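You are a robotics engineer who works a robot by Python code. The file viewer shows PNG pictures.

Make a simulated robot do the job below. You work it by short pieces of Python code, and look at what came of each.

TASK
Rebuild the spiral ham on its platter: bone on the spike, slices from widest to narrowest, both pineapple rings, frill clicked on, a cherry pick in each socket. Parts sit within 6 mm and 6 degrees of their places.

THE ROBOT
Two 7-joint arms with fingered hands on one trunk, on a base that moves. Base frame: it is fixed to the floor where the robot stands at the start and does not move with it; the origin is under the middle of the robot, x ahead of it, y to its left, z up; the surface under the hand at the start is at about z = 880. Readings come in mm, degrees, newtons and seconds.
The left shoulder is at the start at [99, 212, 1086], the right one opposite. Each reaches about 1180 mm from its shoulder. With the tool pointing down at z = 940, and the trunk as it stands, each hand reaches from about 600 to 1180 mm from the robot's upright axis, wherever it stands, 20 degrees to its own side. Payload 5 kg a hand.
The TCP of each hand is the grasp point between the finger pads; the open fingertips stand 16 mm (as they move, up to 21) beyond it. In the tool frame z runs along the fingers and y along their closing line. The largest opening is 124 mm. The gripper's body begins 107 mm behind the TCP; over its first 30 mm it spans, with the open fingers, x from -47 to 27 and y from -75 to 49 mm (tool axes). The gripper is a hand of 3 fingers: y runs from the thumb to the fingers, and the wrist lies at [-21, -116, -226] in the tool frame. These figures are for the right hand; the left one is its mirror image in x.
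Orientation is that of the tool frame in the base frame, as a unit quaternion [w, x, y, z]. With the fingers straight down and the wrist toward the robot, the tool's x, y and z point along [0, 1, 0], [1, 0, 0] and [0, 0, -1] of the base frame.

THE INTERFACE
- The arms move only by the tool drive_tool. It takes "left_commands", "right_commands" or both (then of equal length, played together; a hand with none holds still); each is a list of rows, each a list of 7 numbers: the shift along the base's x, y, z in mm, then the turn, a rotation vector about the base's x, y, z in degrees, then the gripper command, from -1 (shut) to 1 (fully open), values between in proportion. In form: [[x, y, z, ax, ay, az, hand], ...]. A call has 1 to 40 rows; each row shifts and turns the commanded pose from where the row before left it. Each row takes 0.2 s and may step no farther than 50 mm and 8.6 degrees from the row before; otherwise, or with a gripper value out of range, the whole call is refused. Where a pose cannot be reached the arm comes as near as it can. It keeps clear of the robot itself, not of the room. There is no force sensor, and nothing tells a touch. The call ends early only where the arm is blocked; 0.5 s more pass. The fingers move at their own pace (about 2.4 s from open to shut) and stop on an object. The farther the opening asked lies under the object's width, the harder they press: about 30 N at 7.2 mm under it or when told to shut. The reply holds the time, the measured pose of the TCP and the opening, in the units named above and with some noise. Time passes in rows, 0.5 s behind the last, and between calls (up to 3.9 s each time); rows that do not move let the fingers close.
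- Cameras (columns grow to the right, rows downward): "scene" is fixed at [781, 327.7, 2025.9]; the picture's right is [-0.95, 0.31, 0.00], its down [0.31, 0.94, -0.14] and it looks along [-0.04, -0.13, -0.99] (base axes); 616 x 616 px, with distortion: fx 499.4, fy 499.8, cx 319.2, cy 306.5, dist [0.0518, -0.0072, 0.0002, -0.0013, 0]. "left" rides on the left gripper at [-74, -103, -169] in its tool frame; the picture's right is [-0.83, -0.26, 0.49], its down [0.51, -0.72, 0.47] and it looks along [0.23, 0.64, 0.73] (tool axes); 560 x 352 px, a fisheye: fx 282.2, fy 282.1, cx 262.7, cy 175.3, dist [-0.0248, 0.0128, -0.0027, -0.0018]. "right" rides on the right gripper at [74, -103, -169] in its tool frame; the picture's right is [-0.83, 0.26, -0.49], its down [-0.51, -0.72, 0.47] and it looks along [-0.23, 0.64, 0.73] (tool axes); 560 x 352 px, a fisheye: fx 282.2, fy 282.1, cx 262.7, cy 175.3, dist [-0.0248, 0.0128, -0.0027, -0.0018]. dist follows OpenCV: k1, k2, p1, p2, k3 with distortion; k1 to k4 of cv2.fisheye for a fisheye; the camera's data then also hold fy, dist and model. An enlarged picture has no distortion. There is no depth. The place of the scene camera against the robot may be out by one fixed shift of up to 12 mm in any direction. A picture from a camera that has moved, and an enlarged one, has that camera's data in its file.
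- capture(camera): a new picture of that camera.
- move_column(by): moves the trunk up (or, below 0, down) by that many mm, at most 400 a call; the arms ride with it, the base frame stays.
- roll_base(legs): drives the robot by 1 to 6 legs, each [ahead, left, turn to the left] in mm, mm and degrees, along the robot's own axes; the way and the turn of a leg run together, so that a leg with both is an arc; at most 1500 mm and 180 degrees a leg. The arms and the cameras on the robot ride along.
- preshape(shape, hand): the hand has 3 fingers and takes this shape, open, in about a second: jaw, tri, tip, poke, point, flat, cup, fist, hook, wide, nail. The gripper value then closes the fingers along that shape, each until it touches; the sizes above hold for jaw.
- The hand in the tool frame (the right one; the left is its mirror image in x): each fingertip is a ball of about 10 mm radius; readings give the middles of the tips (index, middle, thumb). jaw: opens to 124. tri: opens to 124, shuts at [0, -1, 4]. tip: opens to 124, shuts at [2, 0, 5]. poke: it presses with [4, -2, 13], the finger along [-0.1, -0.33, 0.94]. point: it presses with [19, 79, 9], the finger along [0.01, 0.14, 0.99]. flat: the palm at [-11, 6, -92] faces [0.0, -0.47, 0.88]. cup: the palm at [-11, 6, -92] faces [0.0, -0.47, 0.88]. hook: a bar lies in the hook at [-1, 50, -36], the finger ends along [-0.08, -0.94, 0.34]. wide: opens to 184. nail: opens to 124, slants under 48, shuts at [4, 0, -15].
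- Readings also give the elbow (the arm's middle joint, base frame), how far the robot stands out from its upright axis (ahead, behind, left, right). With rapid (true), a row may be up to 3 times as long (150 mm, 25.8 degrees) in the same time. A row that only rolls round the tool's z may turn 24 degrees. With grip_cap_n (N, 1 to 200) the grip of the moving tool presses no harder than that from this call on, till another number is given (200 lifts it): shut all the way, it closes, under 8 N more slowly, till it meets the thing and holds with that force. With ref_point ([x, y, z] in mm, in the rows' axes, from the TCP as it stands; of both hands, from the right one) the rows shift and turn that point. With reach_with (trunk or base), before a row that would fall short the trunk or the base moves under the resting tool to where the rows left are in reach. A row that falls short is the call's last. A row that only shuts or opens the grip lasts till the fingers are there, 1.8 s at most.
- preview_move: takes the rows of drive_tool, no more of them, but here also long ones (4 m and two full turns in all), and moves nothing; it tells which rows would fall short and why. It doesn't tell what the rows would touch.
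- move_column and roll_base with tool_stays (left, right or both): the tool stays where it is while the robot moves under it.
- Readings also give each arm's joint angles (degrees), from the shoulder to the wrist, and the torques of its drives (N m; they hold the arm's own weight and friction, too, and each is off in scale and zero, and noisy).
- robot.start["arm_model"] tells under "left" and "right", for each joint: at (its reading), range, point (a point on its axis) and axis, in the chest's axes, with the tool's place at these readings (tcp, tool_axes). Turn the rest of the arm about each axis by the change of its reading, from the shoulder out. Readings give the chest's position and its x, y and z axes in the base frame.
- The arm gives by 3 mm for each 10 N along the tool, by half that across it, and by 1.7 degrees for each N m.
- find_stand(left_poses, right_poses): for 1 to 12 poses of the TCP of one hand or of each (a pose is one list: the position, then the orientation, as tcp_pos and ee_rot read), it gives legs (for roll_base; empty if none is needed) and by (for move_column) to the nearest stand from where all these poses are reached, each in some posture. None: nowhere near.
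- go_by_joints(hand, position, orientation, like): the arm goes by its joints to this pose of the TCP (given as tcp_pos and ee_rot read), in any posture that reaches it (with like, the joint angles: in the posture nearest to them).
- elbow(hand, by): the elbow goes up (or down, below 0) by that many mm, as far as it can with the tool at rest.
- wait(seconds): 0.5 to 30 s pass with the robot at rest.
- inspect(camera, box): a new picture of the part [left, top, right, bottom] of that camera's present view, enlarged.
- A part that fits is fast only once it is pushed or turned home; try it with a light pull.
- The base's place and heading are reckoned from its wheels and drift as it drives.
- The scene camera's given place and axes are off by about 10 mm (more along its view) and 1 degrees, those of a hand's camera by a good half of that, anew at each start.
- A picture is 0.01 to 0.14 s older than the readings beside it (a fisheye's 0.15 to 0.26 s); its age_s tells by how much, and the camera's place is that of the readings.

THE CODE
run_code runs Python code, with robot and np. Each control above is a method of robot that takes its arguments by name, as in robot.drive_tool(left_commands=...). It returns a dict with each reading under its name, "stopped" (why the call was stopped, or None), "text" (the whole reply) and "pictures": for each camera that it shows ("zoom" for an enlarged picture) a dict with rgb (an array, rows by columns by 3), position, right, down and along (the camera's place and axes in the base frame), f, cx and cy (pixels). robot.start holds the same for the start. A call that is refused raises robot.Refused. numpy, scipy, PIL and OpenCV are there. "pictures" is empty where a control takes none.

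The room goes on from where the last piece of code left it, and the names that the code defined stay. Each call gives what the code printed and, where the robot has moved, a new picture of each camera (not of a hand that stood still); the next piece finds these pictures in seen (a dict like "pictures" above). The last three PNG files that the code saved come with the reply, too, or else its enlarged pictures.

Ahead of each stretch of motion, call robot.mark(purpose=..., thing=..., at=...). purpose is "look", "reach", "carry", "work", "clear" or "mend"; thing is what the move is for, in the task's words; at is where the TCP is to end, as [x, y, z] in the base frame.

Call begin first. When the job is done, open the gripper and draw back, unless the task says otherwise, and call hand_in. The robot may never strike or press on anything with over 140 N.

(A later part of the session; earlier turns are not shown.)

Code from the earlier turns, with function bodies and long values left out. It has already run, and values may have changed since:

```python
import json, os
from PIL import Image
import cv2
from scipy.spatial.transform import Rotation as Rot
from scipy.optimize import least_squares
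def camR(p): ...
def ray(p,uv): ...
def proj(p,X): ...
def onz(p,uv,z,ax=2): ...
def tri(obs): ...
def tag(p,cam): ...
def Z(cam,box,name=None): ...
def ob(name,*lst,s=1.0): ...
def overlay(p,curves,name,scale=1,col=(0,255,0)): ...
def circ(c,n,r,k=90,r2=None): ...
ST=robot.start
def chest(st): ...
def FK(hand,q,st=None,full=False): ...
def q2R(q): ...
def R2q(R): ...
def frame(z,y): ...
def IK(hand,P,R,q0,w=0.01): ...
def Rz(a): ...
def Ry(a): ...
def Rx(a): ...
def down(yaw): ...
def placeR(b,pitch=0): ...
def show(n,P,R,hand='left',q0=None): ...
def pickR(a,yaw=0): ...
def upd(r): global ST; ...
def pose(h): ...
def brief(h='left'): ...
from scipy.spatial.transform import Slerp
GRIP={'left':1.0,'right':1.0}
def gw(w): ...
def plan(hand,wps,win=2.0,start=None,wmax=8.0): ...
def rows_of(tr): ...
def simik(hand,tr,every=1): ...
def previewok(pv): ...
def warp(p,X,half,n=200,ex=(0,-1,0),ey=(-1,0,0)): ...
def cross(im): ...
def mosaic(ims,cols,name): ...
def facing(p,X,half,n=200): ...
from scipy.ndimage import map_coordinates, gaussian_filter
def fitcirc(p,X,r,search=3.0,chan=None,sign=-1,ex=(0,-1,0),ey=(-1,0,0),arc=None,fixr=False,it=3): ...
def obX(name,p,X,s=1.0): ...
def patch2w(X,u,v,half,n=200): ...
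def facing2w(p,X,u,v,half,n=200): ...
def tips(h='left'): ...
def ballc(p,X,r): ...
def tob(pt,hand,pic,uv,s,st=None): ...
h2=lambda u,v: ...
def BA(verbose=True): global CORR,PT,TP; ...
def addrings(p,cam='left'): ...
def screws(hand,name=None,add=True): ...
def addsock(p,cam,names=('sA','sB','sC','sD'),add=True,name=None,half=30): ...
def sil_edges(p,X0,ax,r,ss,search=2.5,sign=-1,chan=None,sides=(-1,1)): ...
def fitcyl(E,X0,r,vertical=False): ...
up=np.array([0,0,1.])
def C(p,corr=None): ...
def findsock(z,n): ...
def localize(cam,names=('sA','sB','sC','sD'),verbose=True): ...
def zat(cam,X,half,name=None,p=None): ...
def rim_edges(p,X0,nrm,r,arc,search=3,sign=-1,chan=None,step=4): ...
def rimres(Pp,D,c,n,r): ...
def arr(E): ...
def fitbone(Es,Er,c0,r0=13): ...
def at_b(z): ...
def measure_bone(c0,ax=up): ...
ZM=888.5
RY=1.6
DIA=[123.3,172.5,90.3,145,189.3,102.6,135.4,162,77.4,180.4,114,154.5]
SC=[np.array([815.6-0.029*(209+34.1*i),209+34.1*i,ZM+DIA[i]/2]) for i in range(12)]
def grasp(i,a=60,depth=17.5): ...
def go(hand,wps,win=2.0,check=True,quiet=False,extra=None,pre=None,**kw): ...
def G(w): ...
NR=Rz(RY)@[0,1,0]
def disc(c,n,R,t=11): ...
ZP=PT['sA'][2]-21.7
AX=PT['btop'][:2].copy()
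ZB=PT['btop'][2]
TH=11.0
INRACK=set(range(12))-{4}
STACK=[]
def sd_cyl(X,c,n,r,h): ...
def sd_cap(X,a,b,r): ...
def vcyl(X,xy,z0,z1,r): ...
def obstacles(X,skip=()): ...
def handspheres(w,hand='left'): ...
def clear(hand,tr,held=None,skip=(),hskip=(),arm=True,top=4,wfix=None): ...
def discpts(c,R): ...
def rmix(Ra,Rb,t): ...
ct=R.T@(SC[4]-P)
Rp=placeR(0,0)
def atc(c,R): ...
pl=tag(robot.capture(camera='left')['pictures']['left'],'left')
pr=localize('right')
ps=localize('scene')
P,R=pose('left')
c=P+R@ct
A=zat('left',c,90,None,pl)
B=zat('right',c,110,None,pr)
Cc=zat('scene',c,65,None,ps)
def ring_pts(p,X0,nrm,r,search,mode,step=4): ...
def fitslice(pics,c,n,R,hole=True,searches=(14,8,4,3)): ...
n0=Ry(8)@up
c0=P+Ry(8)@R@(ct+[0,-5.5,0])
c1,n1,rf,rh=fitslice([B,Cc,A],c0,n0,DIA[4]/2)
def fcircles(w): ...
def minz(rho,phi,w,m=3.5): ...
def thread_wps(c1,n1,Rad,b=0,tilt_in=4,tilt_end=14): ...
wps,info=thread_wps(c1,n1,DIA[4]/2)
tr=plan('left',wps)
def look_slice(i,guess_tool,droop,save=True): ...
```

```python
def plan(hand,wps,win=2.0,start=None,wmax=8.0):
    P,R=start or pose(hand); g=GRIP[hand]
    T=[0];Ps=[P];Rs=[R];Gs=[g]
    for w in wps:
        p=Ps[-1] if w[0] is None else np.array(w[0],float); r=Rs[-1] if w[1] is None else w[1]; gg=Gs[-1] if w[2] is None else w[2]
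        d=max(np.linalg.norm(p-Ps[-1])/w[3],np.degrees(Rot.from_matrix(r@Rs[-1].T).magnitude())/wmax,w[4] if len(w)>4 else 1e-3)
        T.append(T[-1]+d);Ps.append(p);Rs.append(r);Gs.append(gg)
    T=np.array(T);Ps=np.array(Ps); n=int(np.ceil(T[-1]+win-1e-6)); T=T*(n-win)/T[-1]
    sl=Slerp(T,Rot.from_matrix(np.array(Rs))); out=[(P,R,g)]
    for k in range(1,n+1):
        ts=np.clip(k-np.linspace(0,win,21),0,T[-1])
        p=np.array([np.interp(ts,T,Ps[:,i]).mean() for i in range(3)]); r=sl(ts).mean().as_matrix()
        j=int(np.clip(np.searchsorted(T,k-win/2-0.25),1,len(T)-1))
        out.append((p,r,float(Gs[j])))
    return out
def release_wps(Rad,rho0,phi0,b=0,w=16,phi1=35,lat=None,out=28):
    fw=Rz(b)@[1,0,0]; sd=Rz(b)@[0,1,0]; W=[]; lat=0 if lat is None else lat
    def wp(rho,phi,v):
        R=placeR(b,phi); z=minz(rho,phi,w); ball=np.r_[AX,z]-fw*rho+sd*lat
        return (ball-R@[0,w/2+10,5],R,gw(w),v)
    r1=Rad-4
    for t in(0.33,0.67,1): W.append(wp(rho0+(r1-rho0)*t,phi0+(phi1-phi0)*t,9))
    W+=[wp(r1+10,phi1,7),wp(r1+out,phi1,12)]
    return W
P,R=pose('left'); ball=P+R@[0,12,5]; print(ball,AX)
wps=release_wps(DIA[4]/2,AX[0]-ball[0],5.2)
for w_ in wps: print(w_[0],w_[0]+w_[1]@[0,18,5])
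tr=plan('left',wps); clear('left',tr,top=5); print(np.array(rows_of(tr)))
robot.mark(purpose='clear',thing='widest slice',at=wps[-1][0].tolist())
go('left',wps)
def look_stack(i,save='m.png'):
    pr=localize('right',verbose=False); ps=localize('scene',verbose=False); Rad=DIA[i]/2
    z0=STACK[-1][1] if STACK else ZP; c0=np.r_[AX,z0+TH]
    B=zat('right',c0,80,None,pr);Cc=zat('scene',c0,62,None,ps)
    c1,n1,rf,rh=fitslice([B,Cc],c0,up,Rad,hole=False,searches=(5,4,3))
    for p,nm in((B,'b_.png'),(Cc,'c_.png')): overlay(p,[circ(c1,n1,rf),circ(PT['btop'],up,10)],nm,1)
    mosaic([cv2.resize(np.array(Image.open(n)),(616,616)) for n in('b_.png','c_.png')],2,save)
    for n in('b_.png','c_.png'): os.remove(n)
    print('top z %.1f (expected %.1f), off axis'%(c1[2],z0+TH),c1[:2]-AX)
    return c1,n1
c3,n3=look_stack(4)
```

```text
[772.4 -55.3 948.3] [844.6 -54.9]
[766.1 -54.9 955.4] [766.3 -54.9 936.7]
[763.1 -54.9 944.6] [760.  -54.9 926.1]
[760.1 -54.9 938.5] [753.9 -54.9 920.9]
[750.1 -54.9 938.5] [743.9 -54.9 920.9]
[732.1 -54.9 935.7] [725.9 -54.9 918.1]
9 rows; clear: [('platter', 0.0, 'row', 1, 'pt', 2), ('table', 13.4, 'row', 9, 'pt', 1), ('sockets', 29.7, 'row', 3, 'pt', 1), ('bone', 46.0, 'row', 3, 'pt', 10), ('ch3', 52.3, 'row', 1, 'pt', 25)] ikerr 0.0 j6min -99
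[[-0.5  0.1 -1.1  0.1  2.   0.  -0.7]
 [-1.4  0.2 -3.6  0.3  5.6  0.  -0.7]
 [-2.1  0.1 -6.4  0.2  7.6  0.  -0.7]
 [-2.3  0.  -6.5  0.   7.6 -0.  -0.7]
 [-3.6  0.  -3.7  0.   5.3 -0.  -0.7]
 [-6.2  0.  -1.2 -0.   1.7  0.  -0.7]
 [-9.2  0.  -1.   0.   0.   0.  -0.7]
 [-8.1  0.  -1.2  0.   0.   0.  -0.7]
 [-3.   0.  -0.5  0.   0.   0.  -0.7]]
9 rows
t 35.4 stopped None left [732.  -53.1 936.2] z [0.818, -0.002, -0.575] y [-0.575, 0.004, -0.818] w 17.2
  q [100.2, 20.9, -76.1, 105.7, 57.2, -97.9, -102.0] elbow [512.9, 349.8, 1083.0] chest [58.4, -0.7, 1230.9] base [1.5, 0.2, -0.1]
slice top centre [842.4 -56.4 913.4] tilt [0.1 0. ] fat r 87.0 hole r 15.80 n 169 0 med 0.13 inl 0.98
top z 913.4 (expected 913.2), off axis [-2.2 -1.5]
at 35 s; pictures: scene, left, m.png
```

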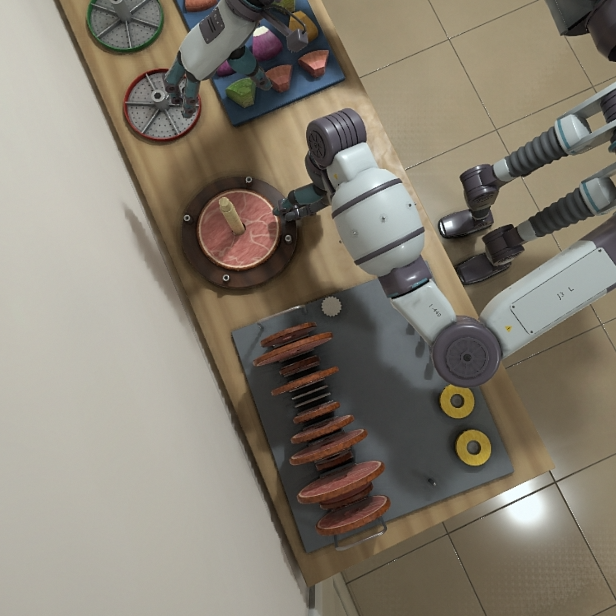

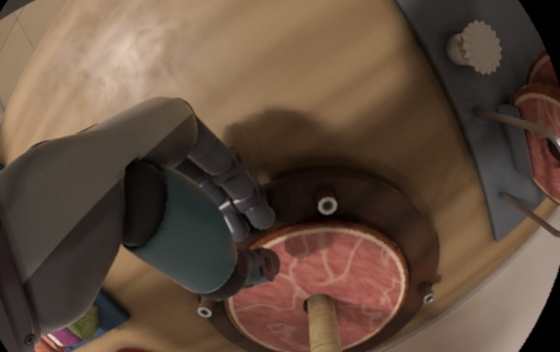

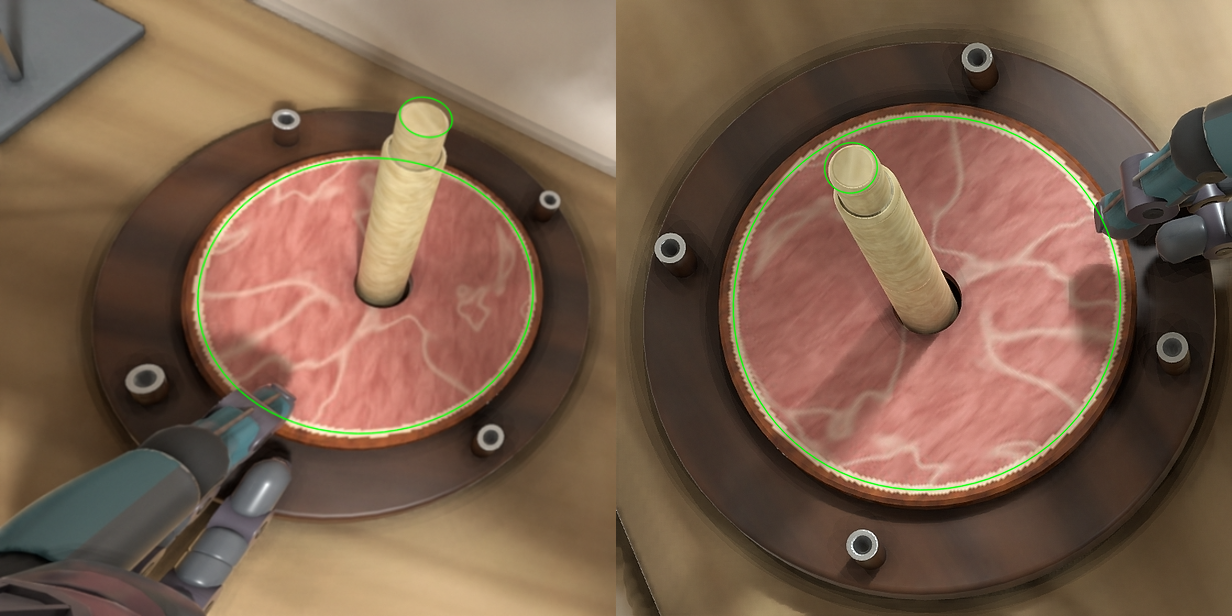

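```python
STACK.append((ZP,c3[2],DIA[4]/2))
def reach_wps(i,a=60,depth=17.5,start=None,back=40,wopen=34):
    P,R=start or pose('left'); Pg,Rg,d=grasp(i,a,depth); pre=Pg-Rg[:,2]*back
    tall=max([SC[j][2]+DIA[j]/2 for j in INRACK if SC[j][1]<SC[i][1]]+[ZM+108])
    zt=max(tall+38,pre[2]+12); g=gw(wopen); W=[]
    x1=min(P[0]-8,725)
    W.append(([x1,P[1]+12,max(P[2]+25,min(P[2]+75,zt-40))],rmix(R,Rg,0.12),g,35))
    y2=min(130,pre[1]-75); W.append(([min(725,pre[0]-10),y2,zt],rmix(R,Rg,0.7 if pre[1]<330 else 0.55),g,46))
    if pre[1]-50>y2+40: W.append(([min(730,pre[0]-12),pre[1]-45,zt],Rg,g,46))
    W.append((pre-Rg[:,2]*12+[0,-4,0],Rg,g,35)); W.append((pre,Rg,g,14))
    return W,Pg,Rg
def fit_in_rack(i,save='m.png'):
    pl=tag(robot.capture(camera='left')['pictures']['left'],'left'); ps=tag(robot.capture(camera='scene')['pictures']['scene'],'scene')
    A=zat('left',SC[i],int(np.clip(DIA[i]*0.6,60,110)),None,pl); Cc=zat('scene',SC[i],50,None,ps); Rad=DIA[i]/2
    x=np.r_[SC[i],0,0]
    for sr in (7,4,3):
        n=Rz(x[3])@Rx(x[4])@NR; q=C(A)
        a=np.cross(n,up);a/=np.linalg.norm(a);b=np.cross(n,a); g=gaussian_filter(A['rgb'][...,1].astype(float),0.8); E=[]
        N=121; rr=Rad-7.3+np.linspace(-sr,sr,N); px=(N-1)/(2*sr)
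        for t in np.radians(np.arange(0,360,3)):
            X=x[:3]+n*TH/2+np.outer(rr,np.cos(t)*a+np.sin(t)*b); uv=proj(q,X)
            if uv.min()<1 or uv.max()>558 or X[:,2].min()<ZM+45: continue
            v=map_coordinates(g,[uv[:,1],uv[:,0]],order=1); s=gaussian_filter(v,1.0*px,mode='nearest')-gaussian_filter(v,3*px,mode='nearest'); j=s.argmax()
            if 2<j<N-3 and s[j]>3: E.append((q['position'],ray(q,uv[j]),0))
        if len(E)<10: print('few points'); break
        Pf,Df,_=arr(E)
        def f(y):
            n=Rz(y[3])@Rx(y[4])@NR
            return np.r_[rimres(Pf,Df,y[:3]+n*TH/2,n,Rad-7.3),(y[:3]-SC[i])*[0.7,0.1,0.5],y[3:]*[1.5,1]]
        s=least_squares(f,x,loss='cauchy',f_scale=0.5); x=s.x
    print('in rack: shift',x[:3]-SC[i],'yaw,lean',x[3:],len(E),'med %.2f'%np.median(np.abs(s.fun)))
    n=Rz(x[3])@Rx(x[4])@NR
    overlay(A,[circ(x[:3]+n*TH/2,n,Rad-7.3),circ(x[:3]+n*TH/2,n,15.8)],'a_.png'); overlay(Cc,disc(x[:3],n,Rad)[:2]+[ballc(Cc,X,10) for X in tips()],'c_.png')
    mosaic([cv2.resize(np.array(Image.open(k)),(616,616)) for k in('a_.png','c_.png')],2,save); os.remove('a_.png');os.remove('c_.png')
    return x[:3],n
wps,Pg,Rg=reach_wps(9); tr=plan('left',wps); m=clear('left',tr,top=6)
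if m>2:
    robot.mark(purpose='reach',thing='second widest slice',at=Pg.tolist()); go('left',wps); cr,nr=fit_in_rack(9)
```

```text
19 rows; clear: [('platter', 1.9, 'row', 1, 'pt', 0), ('table', 11.3, 'row', 1, 'pt', 1), ('slice9', 17.4, 'row', 19, 'pt', 10), ('stack', 20.2, 'row', 1, 'pt', 0), ('sockets', 35.1, 'row', 1, 'pt', 0), ('slice7', 39.9, 'row', 19, 'pt', 0)] ikerr 0.0 j6min -101
at 35 s; pictures: none, as the robot has not moved
```

```python
robot.mark(purpose='reach',thing='second widest slice',at=Pg.tolist()); go('left',wps); cr,nr=fit_in_rack(9)
```

```text
19 rows
t 39.5 stopped None left [ 742.1  516.3 1075.6] z [0.497, 0.01, -0.868] y [0.024, -1.0, 0.002] w 32.6
  q [75.0, 68.1, -23.1, 88.6, 105.6, -80.5, -86.6] elbow [236.7, 648.9, 1111.5] chest [56.7, 0.1, 1229.0] base [1.5, 0.2, -0.1]
in rack: shift [-4.8  2.1  6.8] yaw,lean [ 0.4 -0.7] 55 med 0.07
at 40 s; pictures: scene, left, m.png
```

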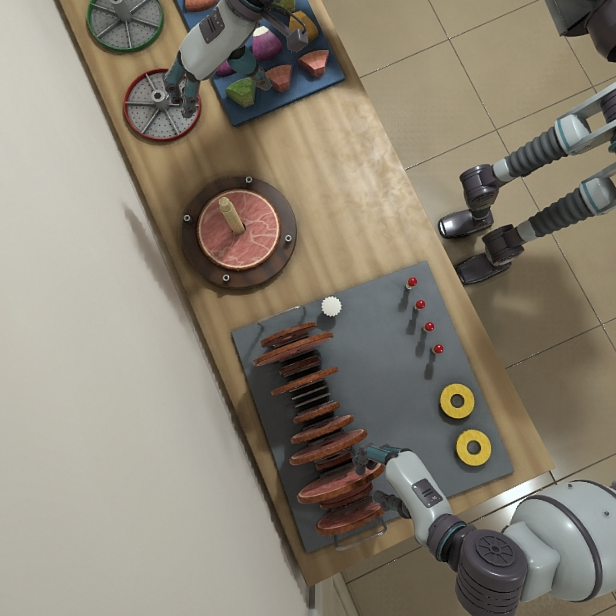

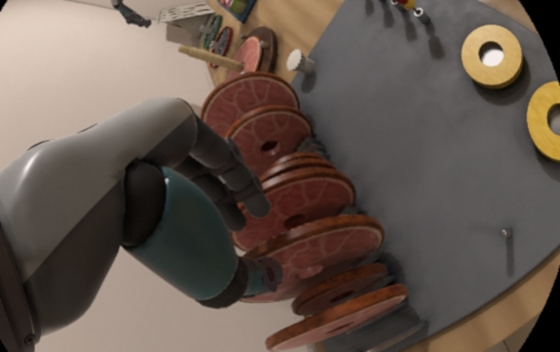

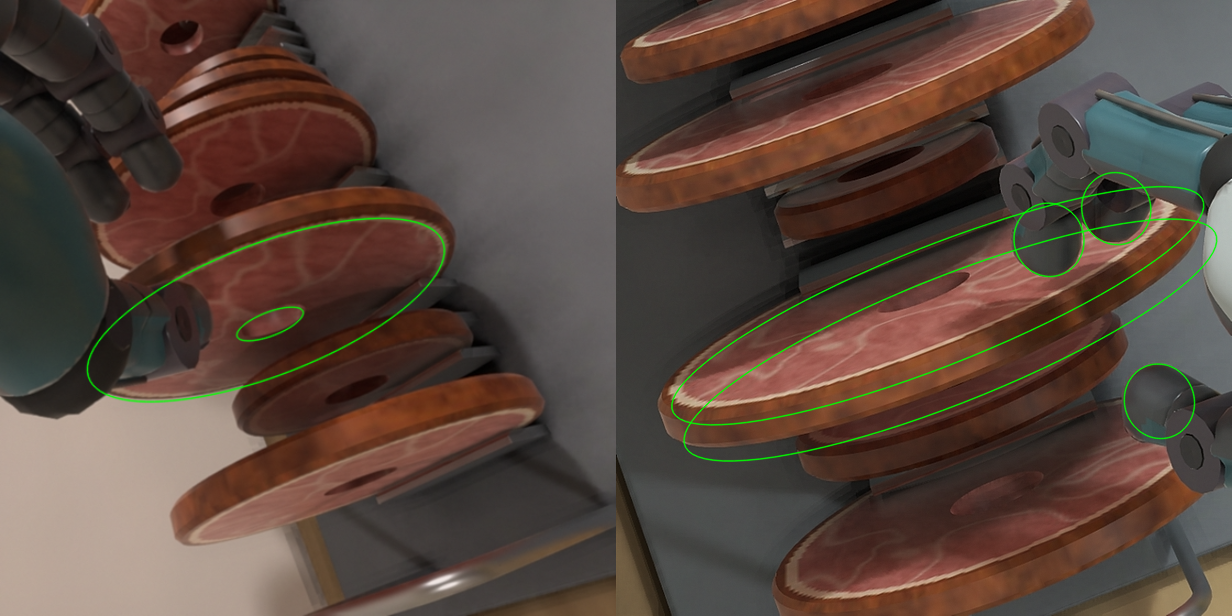

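```python
def fit_in_rack(i,save='m.png'):
    pl=tag(robot.capture(camera='left')['pictures']['left'],'left'); ps=tag(robot.capture(camera='scene')['pictures']['scene'],'scene')
    A=zat('left',SC[i],int(np.clip(DIA[i]*0.6,60,110)),None,pl); Cc=zat('scene',SC[i],50,None,ps); Rad=DIA[i]/2
    x=np.r_[SC[i],0,0,Rad*0.925]
    views=[(A,1)]+([(Cc,-1)] if SC[i][1]>400 else [(Cc,1)] if SC[i][1]<250 else [])
    for sr in (6,4,3):
        n=Rz(x[3])@Rx(x[4])@NR; a=np.cross(n,up);a/=np.linalg.norm(a);b=np.cross(n,a); Es=[]
        N=121; rr=x[5]+np.linspace(-sr,sr,N); px=(N-1)/(2*sr)
        for p,sg in views:
            q=C(p); g=gaussian_filter(p['rgb'][...,1].astype(float),0.8); E=[]
            for t in np.radians(np.arange(0,360,3)):
                X=x[:3]+sg*n*TH/2+np.outer(rr,np.cos(t)*a+np.sin(t)*b); uv=proj(q,X)
                if uv.min()<1 or uv.max()>g.shape[0]-2 or X[:,2].min()<ZM+42: continue
                v=map_coordinates(g,[uv[:,1],uv[:,0]],order=1); s=gaussian_filter(v,1.0*px,mode='nearest')-gaussian_filter(v,3*px,mode='nearest'); j=s.argmax()
                if 2<j<N-3 and s[j]>3: E.append((q['position'],ray(q,uv[j]),0))
            if len(E)>5: Es.append((arr(E),sg))
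        if not Es: print('few points'); break
        def f(y):
            n=Rz(y[3])@Rx(y[4])@NR
            return np.concatenate([0.4*rimres(e[0],e[1],y[:3]+sg*n*TH/2,n,y[5]) for e,sg in Es]+[(y[:3]-SC[i])*[0.5,0.1,0.5],y[3:5]*[1,0.7]])
        s=least_squares(f,x,loss='soft_l1',f_scale=0.3); x=s.x
    print('in rack: shift',x[:3]-SC[i],'yaw,lean',x[3:5],'ring %.1f of %.1f'%(x[5],Rad),[len(e[0]) for e,_ in Es],'med %.2f'%np.median(np.abs(s.fun)))
    n=Rz(x[3])@Rx(x[4])@NR
    overlay(A,[circ(x[:3]+n*TH/2,n,x[5]),circ(x[:3]+n*TH/2,n,15.8)],'a_.png'); overlay(Cc,disc(x[:3],n,Rad)[:2]+[ballc(Cc,X,10) for X in tips()],'c_.png')
    mosaic([cv2.resize(np.array(Image.open(k)),(616,616)) for k in('a_.png','c_.png')],2,save); os.remove('a_.png');os.remove('c_.png')
    return x[:3],n
cr,nr=fit_in_rack(9)
```

```text
in rack: shift [-0.8  0.  -0.2] yaw,lean [0.3 0.2] ring 83.9 of 90.2 [50, 76] med 0.08
at 40 s; pictures: m.png
```

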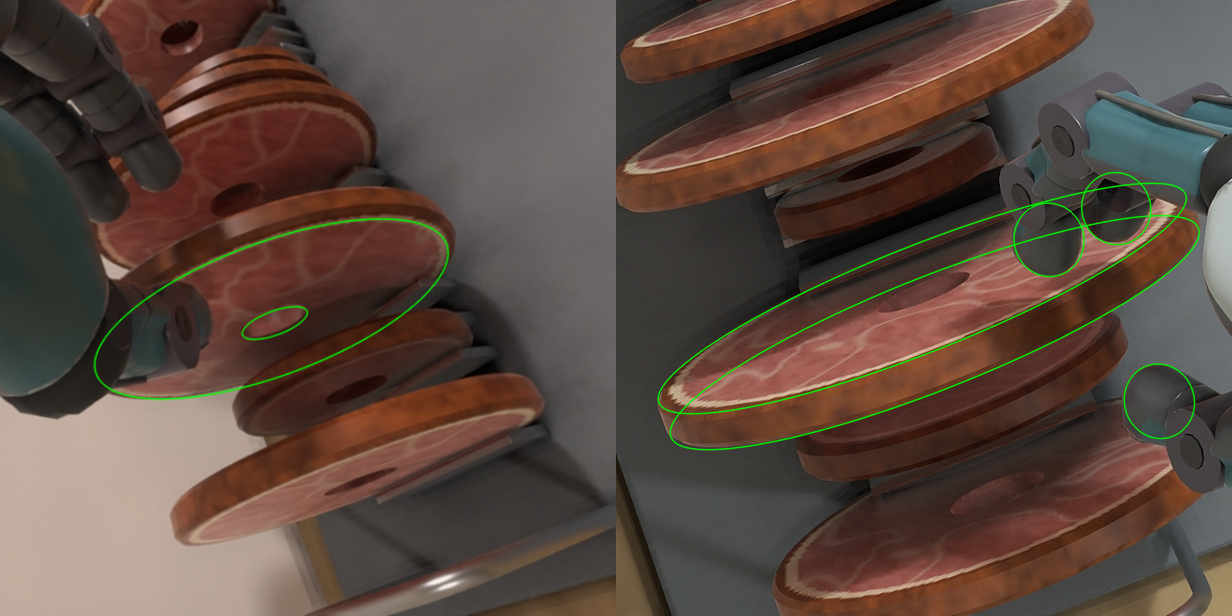

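```python
def pinch(i,cr,nr,a=60,depth=17.5,name=''):
    R=pickR(a,RY); d=DIA[i]/2-depth; Pg=cr-R@np.array([2.0,0,d]); Pg-=nr*((Pg-cr)@nr); Pg-=R[:,1]*(-1.0)
    P0_,R0=pose('left'); wps=[(Pg,R,gw(24),16)]; INRACK.discard(i)
    m=clear('left',plan('left',wps),arm=False,top=3)
    if m<1.5: INRACK.add(i); raise RuntimeError('tight')
    robot.mark(purpose='reach',thing=name,at=Pg.tolist()); go('left',wps,extra=[G(0)],quiet=True)
    P,R=pose('left'); print('pinch',P-Pg,ST['left_gripper_width'],ST['left_fingertips'])
    assert 2<ST['left_gripper_width']<10
    return R.T@(cr-P)
def carry_wps(i,ct,droop,b=0,tilt=4,hover=17):
    P,R=pose('left'); Rad=DIA[i]/2; c=P+R@ct; Rp=placeR(b,tilt-droop)
    ctd=np.array([ct[0]-1,-1+(ct[2]-4.5)*np.sin(np.radians(droop)),ct[2]]); zh=ZB+TH/2+hover
    between=[j for j in INRACK if SC[j][1]<SC[i][1]]
    tall=max([SC[j][2]+DIA[j]/2 for j in between]+[ZM+108]); zl=max(tall+Rad+10,zh-25)
    a=lambda c,R,t=0:np.array(c,float)-R@(ct*(1-t)+ctd*t)
    W=[(a(c+[0,0,45],R),R,-1,22),(a([c[0],c[1]-3,zl],R),R,-1,42)]
    ym=(c[1]+AX[1])/2; Rm=rmix(R,Rp,.55)
    W+=[(a([(c[0]+AX[0])/2,ym,max(zl-5,zh+38)],Rm,.6),Rm,-1,46),(a([*(AX+[-2,18]),zh+16],Rp,1),Rp,-1,44),(a([*AX,zh],Rp,1),Rp,-1,14)]
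    return W,ctd
def carry(i,ct,droop,name,b=0,**k):
    wps,ctd=carry_wps(i,ct,droop,b,**k); tr=plan('left',wps)
    m=clear('left',tr,discpts(ct,DIA[i]/2),hskip=('slots','table'),top=5)
    if m<4: raise RuntimeError('tight')
    robot.mark(purpose='carry',thing=name,at=(wps[-1][0]*[1,1,0]+[0,0,STACK[-1][1]+45]).tolist()); go('left',wps)
    return look_slice(i,ctd,droop)
ct=pinch(9,cr,nr,name='second widest slice')
c1,n1=carry(9,ct,7.7,'second widest slice')
```

```text
5 rows; clear: [('slice7', 14.9, 'row', 5, 'pt', 1), ('slice11', 31.3, 'row', 5, 'pt', 10), ('slice10', 31.4, 'row', 5, 'pt', 10)] ikerr 0 
pinch [-1.  -2.4 -0.2] 7.9 [[-8.8, 10.9, 4.6], [15.1, 12.1, 5.1], [0.4, -18.7, 3.9]]
23 rows; clear: [('held-slice7', 19.3, 'row', 9, 'pt', 145), ('slice7', 20.0, 'row', 1, 'pt', 1), ('held-slice8', 22.5, 'row', 4, 'pt', 145), ('held-slice10', 22.9, 'row', 1, 'pt', 72), ('slice10', 36.6, 'row', 1, 'pt', 10)] ikerr 0.0 j6min -98
23 rows
t 47.2 stopped None left [ 773.2  -52.8 1115.6] z [0.998, -0.001, 0.059] y [0.059, 0.003, -0.998] w 5.7
  q [107.1, 22.3, -78.3, 116.3, 26.3, -98.2, -98.2] elbow [523.6, 361.3, 1136.3] chest [58.4, -0.6, 1228.7] base [1.5, 0.2, -0.1]
slice top centre [ 845.6  -54.1 1118. ] tilt [5.  0.5] fat r 83.4 hole r 15.79 n 200 127 med 0.20 inl 0.86
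in tool [ 1.3  7.3 71.6] droop 8.4 roll -0.7 off axis [0.6 0.7]
at 47 s; pictures: scene, left, m.png
```

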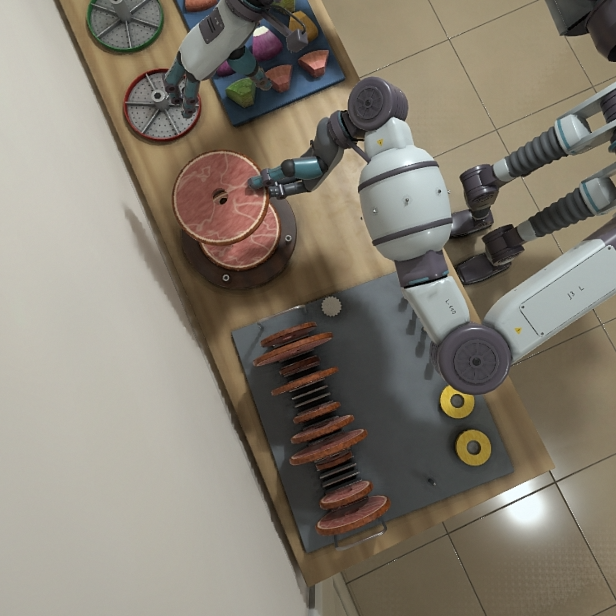

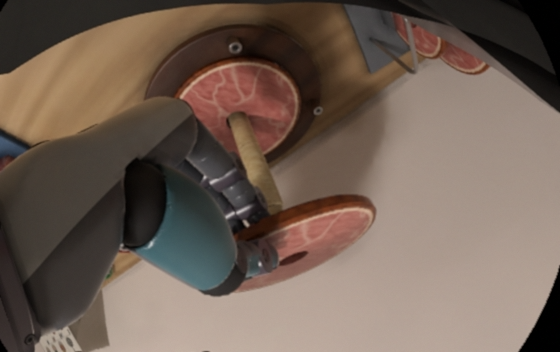

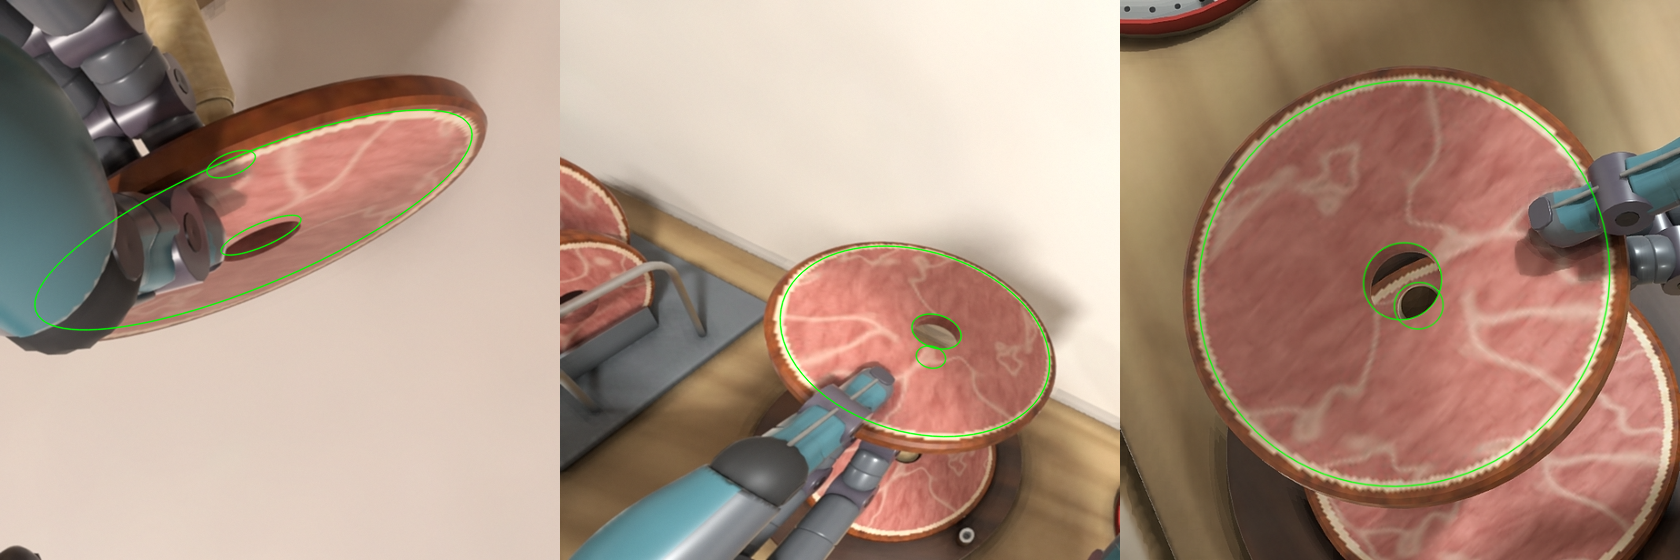

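```python
def bone_top(pics,verbose=True):
    E=[]
    c=np.r_[AX,ZB-2]
    for sr in (2.5,1.2):
        E=sum([rim_edges(p,c,up,10.5,(110,250),sr,sign=0) for p in pics],[]); Pp,D,_=arr(E)
        s=least_squares(lambda y:rimres(Pp,D,np.r_[y[:2],ZB-2],up,y[2]),[*c[:2],10.5],loss='cauchy',f_scale=0.2); c=np.r_[s.x[:2],ZB-2]
    if verbose: print('bone top',c[:2]-AX,'r %.2f med %.2f'%(s.x[2],np.median(np.abs(s.fun))))
    return c[:2]
def look_stack(i,save='m.png'):
    pr=localize('right',verbose=False); ps=localize('scene',verbose=False); Rad=DIA[i]/2
    z0=STACK[-1][1] if STACK else ZP; c0=np.r_[AX,z0+TH]
    B=zat('right',c0+[0,0,25],80,None,pr);Cc=zat('scene',c0,62,None,ps)
    c1,n1,rf,rh=fitslice([B,Cc],c0,up,Rad,hole=False,searches=(5,4,3))
    bt=bone_top([Cc,B])
    for p,nm in((B,'b_.png'),(Cc,'c_.png')): overlay(p,[circ(c1,n1,rf),circ(np.r_[bt,ZB-2],up,10.5)],nm,1)
    mosaic([cv2.resize(np.array(Image.open(n)),(616,616)) for n in('b_.png','c_.png')],2,save)
    for n in('b_.png','c_.png'): os.remove(n)
    print('top z %.1f (expected %.1f), off axis'%(c1[2],z0+TH),c1[:2]-AX)
    return c1,n1
def setdown(i,c1,n1,name,b=0,tilt_end=14,phi1=35,dry=False):
    Rad=DIA[i]/2; P,R=pose('left'); nt=R.T@n1; droop=np.degrees(np.arctan2(nt[2],-nt[1]))
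    wps,info=thread_wps(c1,n1,Rad,b,tilt_in=min(4,np.degrees(np.arctan2(n1@(Rz(b)@[1,0,0]),n1[2]))),tilt_end=tilt_end); print({k:np.round(v,1) for k,v in info.items()})
    tr=plan('left',wps); m=clear('left',tr,top=3)
    if dry:
        w2=release_wps(Rad,info['rho'],info['phi'],b,phi1=phi1); clear('left',plan('left',w2,start=wps[-1][:2]),top=4); return
    if m<0: raise RuntimeError('tight')
    robot.mark(purpose='carry',thing=name,at=wps[-1][0].tolist()); go('left',wps,quiet=True)
    c2,n2=look_slice(i,info['ct'],droop); os.replace('m.png','m0.png')
    if abs(c2[2]-TH/2-info['zend'])>5: raise RuntimeError('slice did not follow')
    P,R=pose('left'); fw=Rz(b)@[1,0,0]; sd=Rz(b)@[0,1,0]; ball=P+R@[0,12,5]; dv=ball-np.r_[AX,0]
    wps=release_wps(Rad,-dv@fw,np.degrees(-np.arcsin(R[2,2])),b,phi1=phi1,lat=dv@sd); m=clear('left',plan('left',wps),top=3)
    if m<-2.5: raise RuntimeError('tight')
    robot.mark(purpose='clear',thing=name,at=wps[-1][0].tolist()); go('left',wps)
    c3,n3=look_stack(i); z0=STACK[-1][1]
    if abs(c3[2]-z0-TH)>2.5 or n3[2]<0.999: raise RuntimeError('not flat')
    STACK.append((z0,c3[2],Rad))
setdown(9,c1,n1,'second widest slice')
```

```text
{'phi': np.float64(5.6), 'rho': np.float64(66.8), 'zend': np.float64(945.3), 'far': np.float64(4.6), 'ct': array([ 1.3,  7.3, 71.6])}
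11 rows; clear: [('platter', 1.7, 'row', 11, 'pt', 7), ('stack', 5.6, 'row', 11, 'pt', 2), ('table', 15.4, 'row', 11, 'pt', 7)] ikerr 0.0 j6min -98
slice top centre [844.9 -56.3 951.8] tilt [13.8  2.6] fat r 83.4 hole r 15.67 n 209 115 med 0.24 inl 0.79
in tool [ 0.9  5.2 70.9] droop 8.3 roll -2.5 off axis [-1.  -1.6]
9 rows; clear: [('platter', -2.2, 'row', 1, 'pt', 2), ('stack', 1.0, 'row', 1, 'pt', 1), ('table', 11.5, 'row', 1, 'pt', 2)] ikerr 0.0 j6min -100
9 rows
t 52.2 stopped None left [737.  -53.9 935.8] z [0.82, -0.003, -0.572] y [-0.572, -0.001, -0.82] w 18.6
  q [98.7, 20.4, -74.1, 105.2, 55.8, -99.0, -103.2] elbow [512.8, 346.7, 1070.9] chest [58.4, -0.0, 1230.5] base [1.5, 0.2, -0.1]
slice top centre [841.5 -55.4 924.3] tilt [0.2 0. ] fat r 83.2 hole r 15.80 n 167 0 med 0.13 inl 1.00
bone top [-1.1 -0. ] r 9.82 med 0.15
top z 924.3 (expected 924.4), off axis [-3.1 -0.6]
at 52 s; pictures: scene, left, m0.png, m.png
```

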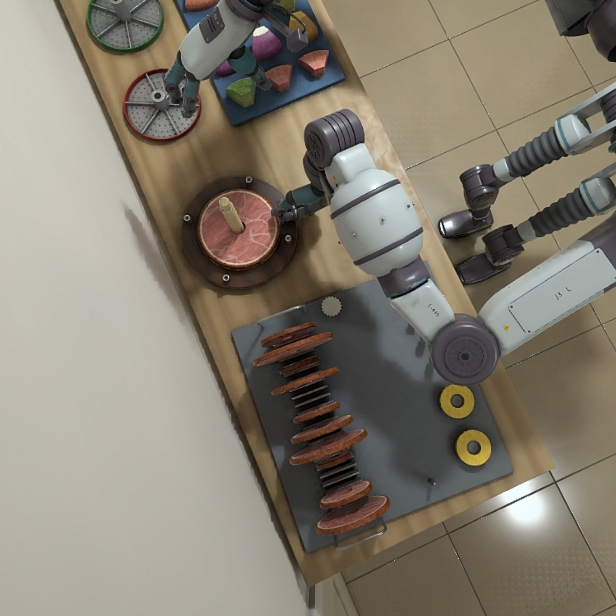

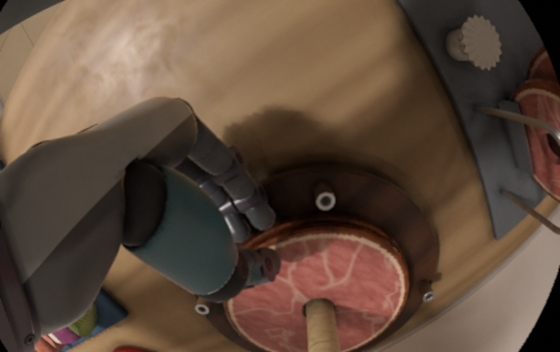

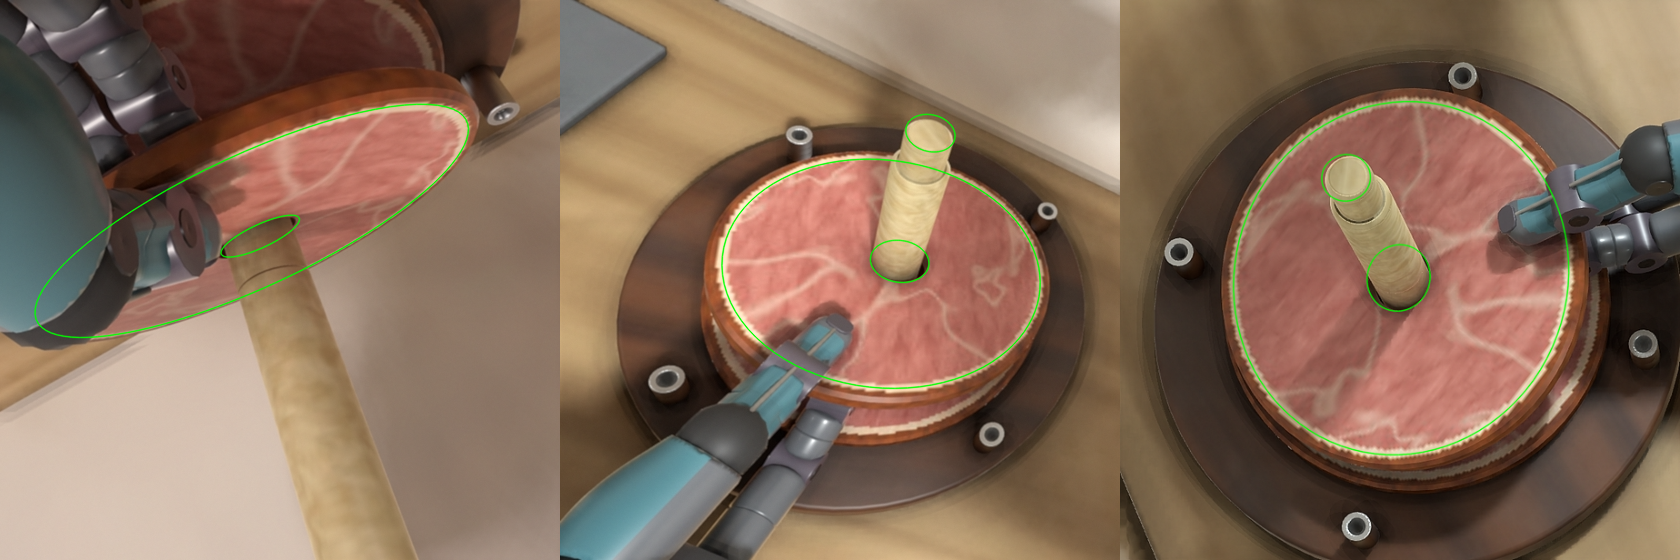

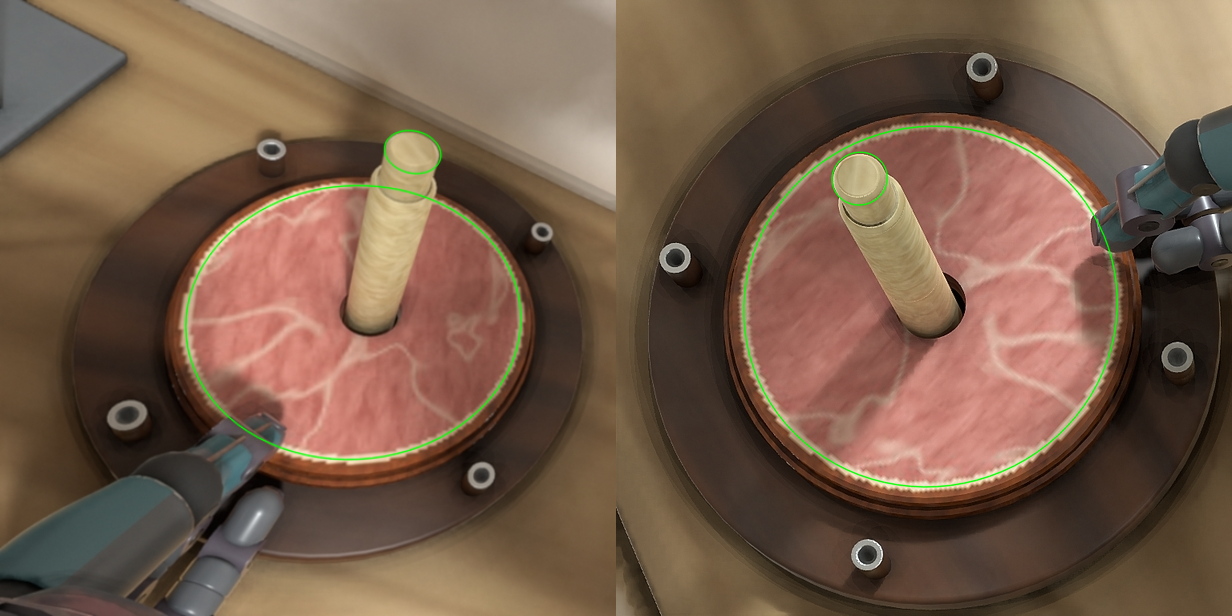

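```python
AX=np.array([844.0,-55.0])
_minz=minz
def minz(rho,phi,w,m=5.0):
    surf=[(130,ZP),(1e4,ZM-4)]+[(r+2.5,z1) for z0,z1,r in STACK]; ph=np.radians(phi); z=0
    for dy,dz,r in fcircles(w):
        u=dz*np.cos(ph)-dy*np.sin(ph); v=-dz*np.sin(ph)-dy*np.cos(ph); rc=rho-u
        for Rs,zt in surf:
            if rc<=Rs: z=max(z,zt+r+m-v)
            elif rc-Rs<r+m: z=max(z,zt+np.sqrt((r+m)**2-(rc-Rs)**2)-v)
    return z
def release_wps(Rad,rho0,phi0,b=0,w=16,phi1=35,lat=None,out=26):
    fw=Rz(b)@[1,0,0]; sd=Rz(b)@[0,1,0]; W=[]; lat=0 if lat is None else lat; zs=[]
    def wp(rho,phi,v,zmin=0):
        R=placeR(b,phi); z=max(zmin,minz(rho,phi,w)); zs.append(z); ball=np.r_[AX,z]-fw*rho+sd*lat
        return (ball-R@[0,w/2+10,5],R,gw(w),v)
    r1=Rad-3
    for t in(0.33,0.67,1): W.append(wp(rho0+(r1-rho0)*t,phi0+(phi1-phi0)*t,9))
    W.append(wp(r1+11,phi1,7)); W.append(wp(r1+out,phi1,12,zs[-1]-4))
    return W
def reach(i,name,a=60,depth=17.5,**k):
    wps,Pg,Rg=reach_wps(i,a,depth,**k); tr=plan('left',wps); m=clear('left',tr[1:],top=4)
    if m<2: raise RuntimeError('tight')
    robot.mark(purpose='reach',thing=name,at=Pg.tolist()); go('left',wps); return fit_in_rack(i,'r.png')
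nm='third widest slice'
cr,nr=reach(1,nm)
assert np.abs(cr-SC[1]).max()<3.5
ct=pinch(1,cr,nr,name=nm)
c1,n1=carry(1,ct,7.8,nm,hover=15)
```

```text
16 rows; clear: [('platter', 13.9, 'row', 1, 'pt', 1), ('slice1', 17.4, 'row', 16, 'pt', 10), ('stack', 20.6, 'row', 1, 'pt', 5), ('table', 24.8, 'row', 1, 'pt', 1)] ikerr 0.0 j6min -102
17 rows
t 56.0 stopped None left [ 753.8  240.2 1069.4] z [0.5, 0.009, -0.866] y [0.02, -1.0, 0.001] w 34.6
  q [80.9, 51.1, -31.0, 107.9, 85.1, -77.0, -57.0] elbow [343.6, 572.9, 1050.5] chest [58.9, 0.4, 1229.2] base [1.5, 0.2, -0.1]
in rack: shift [1.  0.2 0.1] yaw,lean [ 0.2 -0.1] ring 79.2 of 86.2 [48, 63] med 0.09
5 rows; clear: [('slice0', 13.8, 'row', 5, 'pt', 0), ('slice3', 30.8, 'row', 5, 'pt', 10), ('handleA', 41.4, 'row', 5, 'pt', 1)] ikerr 0 
pinch [-1.1  0.5  0.4] 8.7 [[-8.8, 11.0, 3.5], [14.2, 11.2, 3.0], [0.8, -15.3, 3.3]]
22 rows; clear: [('held-slice0', 17.4, 'row', 6, 'pt', 146), ('slice0', 19.7, 'row', 1, 'pt', 0), ('held-slice2', 22.7, 'row', 2, 'pt', 29), ('held-bone', 38.2, 'row', 22, 'pt', 213), ('slice3', 38.6, 'row', 1, 'pt', 11)] ikerr 0.0 j6min -97
22 rows
t 63.5 stopped None left [ 774.9  -52.4 1110.1] z [0.998, 0.0, 0.062] y [0.062, -0.006, -0.998] w 4.9
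  q [110.9, 23.1, -83.0, 116.4, 28.3, -95.7, -93.8] elbow [527.7, 367.6, 1161.3] chest [58.9, -0.2, 1230.3] base [1.5, 0.2, -0.1]
slice top centre [ 842.1  -55.  1114. ] tilt [2.4 5.8] fat r 79.1 hole r 15.70 n 232 160 med 0.16 inl 0.91
in tool [ 3.1  5.7 66.8] droop 5.9 roll -5.4 off axis [-2.1 -0.6]
at 63 s; pictures: scene, left, r.png, m.png
```

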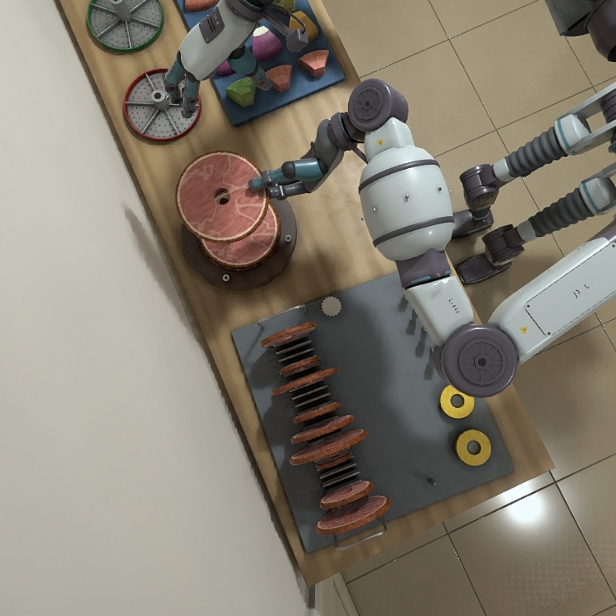

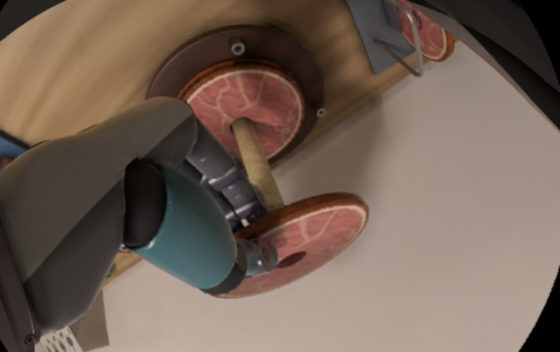

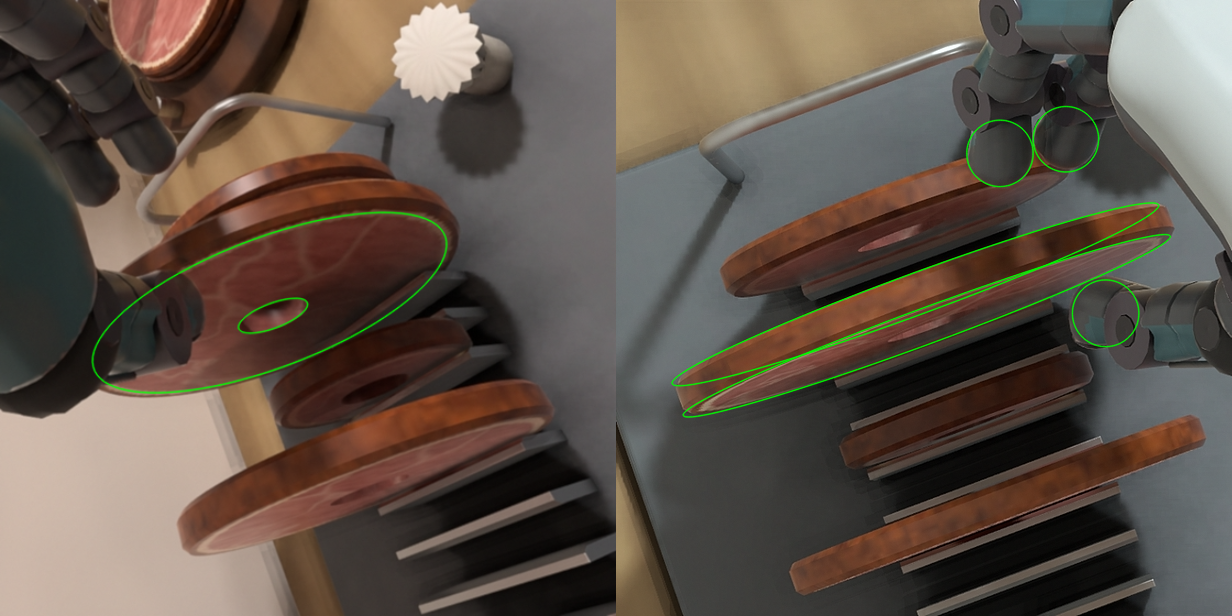

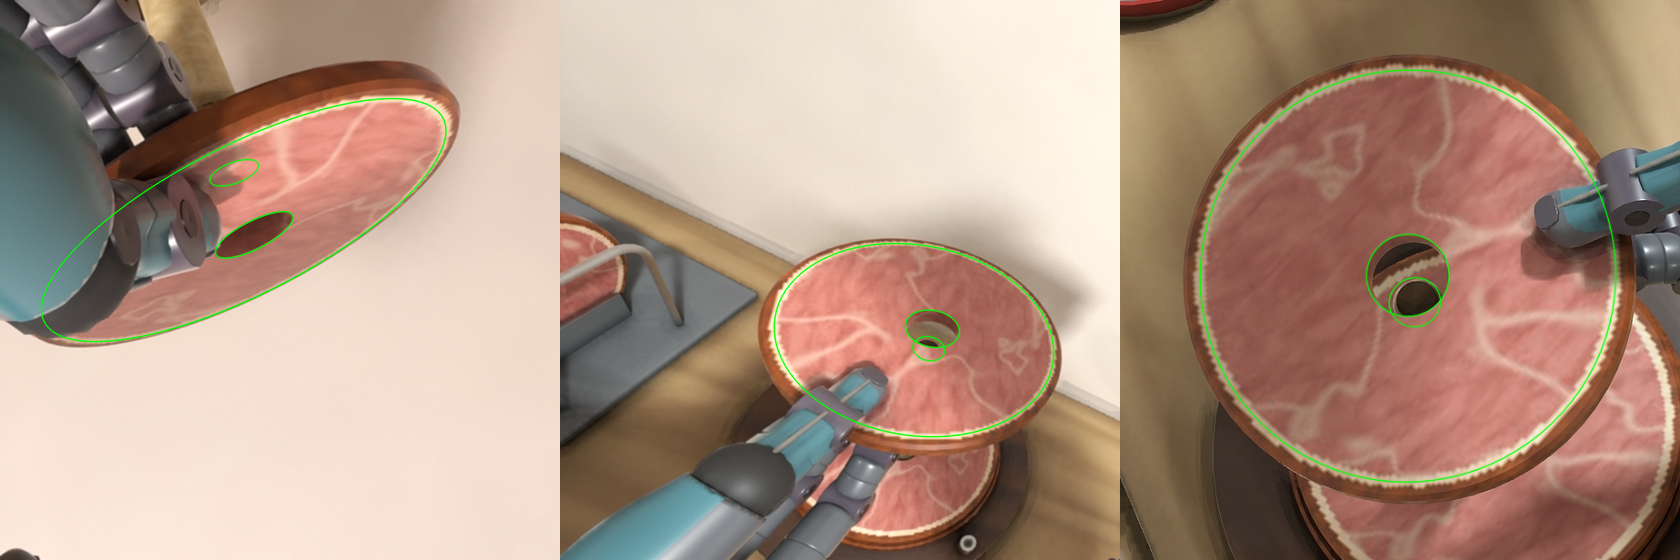

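```python
setdown(1,c1,n1,nm,tilt_end=13)
```

```text
{'phi': np.float64(7.1), 'rho': np.float64(62.1), 'zend': np.float64(958.2), 'far': np.float64(9.0), 'ct': array([ 3.1,  5.7, 66.8])}
10 rows; clear: [('stack', 6.9, 'row', 10, 'pt', 2), ('platter', 15.2, 'row', 10, 'pt', 2), ('sockets', 27.3, 'row', 10, 'pt', 2)] ikerr 0.0 j6min -95
slice top centre [845.4 -53.9 965.3] tilt [13.   4.7] fat r 79.0 hole r 15.87 n 220 110 med 0.22 inl 0.85
in tool [ 1.7  4.4 67.9] droop 5.9 roll -4.7 off axis [0.2 0.7]
9 rows; clear: [('stack', 3.7, 'row', 3, 'pt', 1), ('platter', 13.1, 'row', 1, 'pt', 7), ('table', 26.9, 'row', 1, 'pt', 7)] ikerr 0.0 j6min -97
9 rows
t 68.3 stopped None left [739.8 -50.4 953.4] z [0.82, 0.003, -0.572] y [-0.572, -0.005, -0.82] w 18.3
  q [103.8, 21.4, -77.8, 105.2, 60.1, -96.6, -101.1] elbow [520.7, 352.2, 1107.6] chest [59.4, 0.8, 1228.2] base [1.5, 0.2, -0.1]
slice top centre [841.5 -55.5 935.2] tilt [0.1 0.1] fat r 79.0 hole r 15.80 n 165 0 med 0.11 inl 0.99
bone top [-0.6  0.2] r 9.82 med 0.15
top z 935.2 (expected 935.3), off axis [-2.5 -0.5]
at 68 s; pictures: scene, left, m0.png, m.png
```

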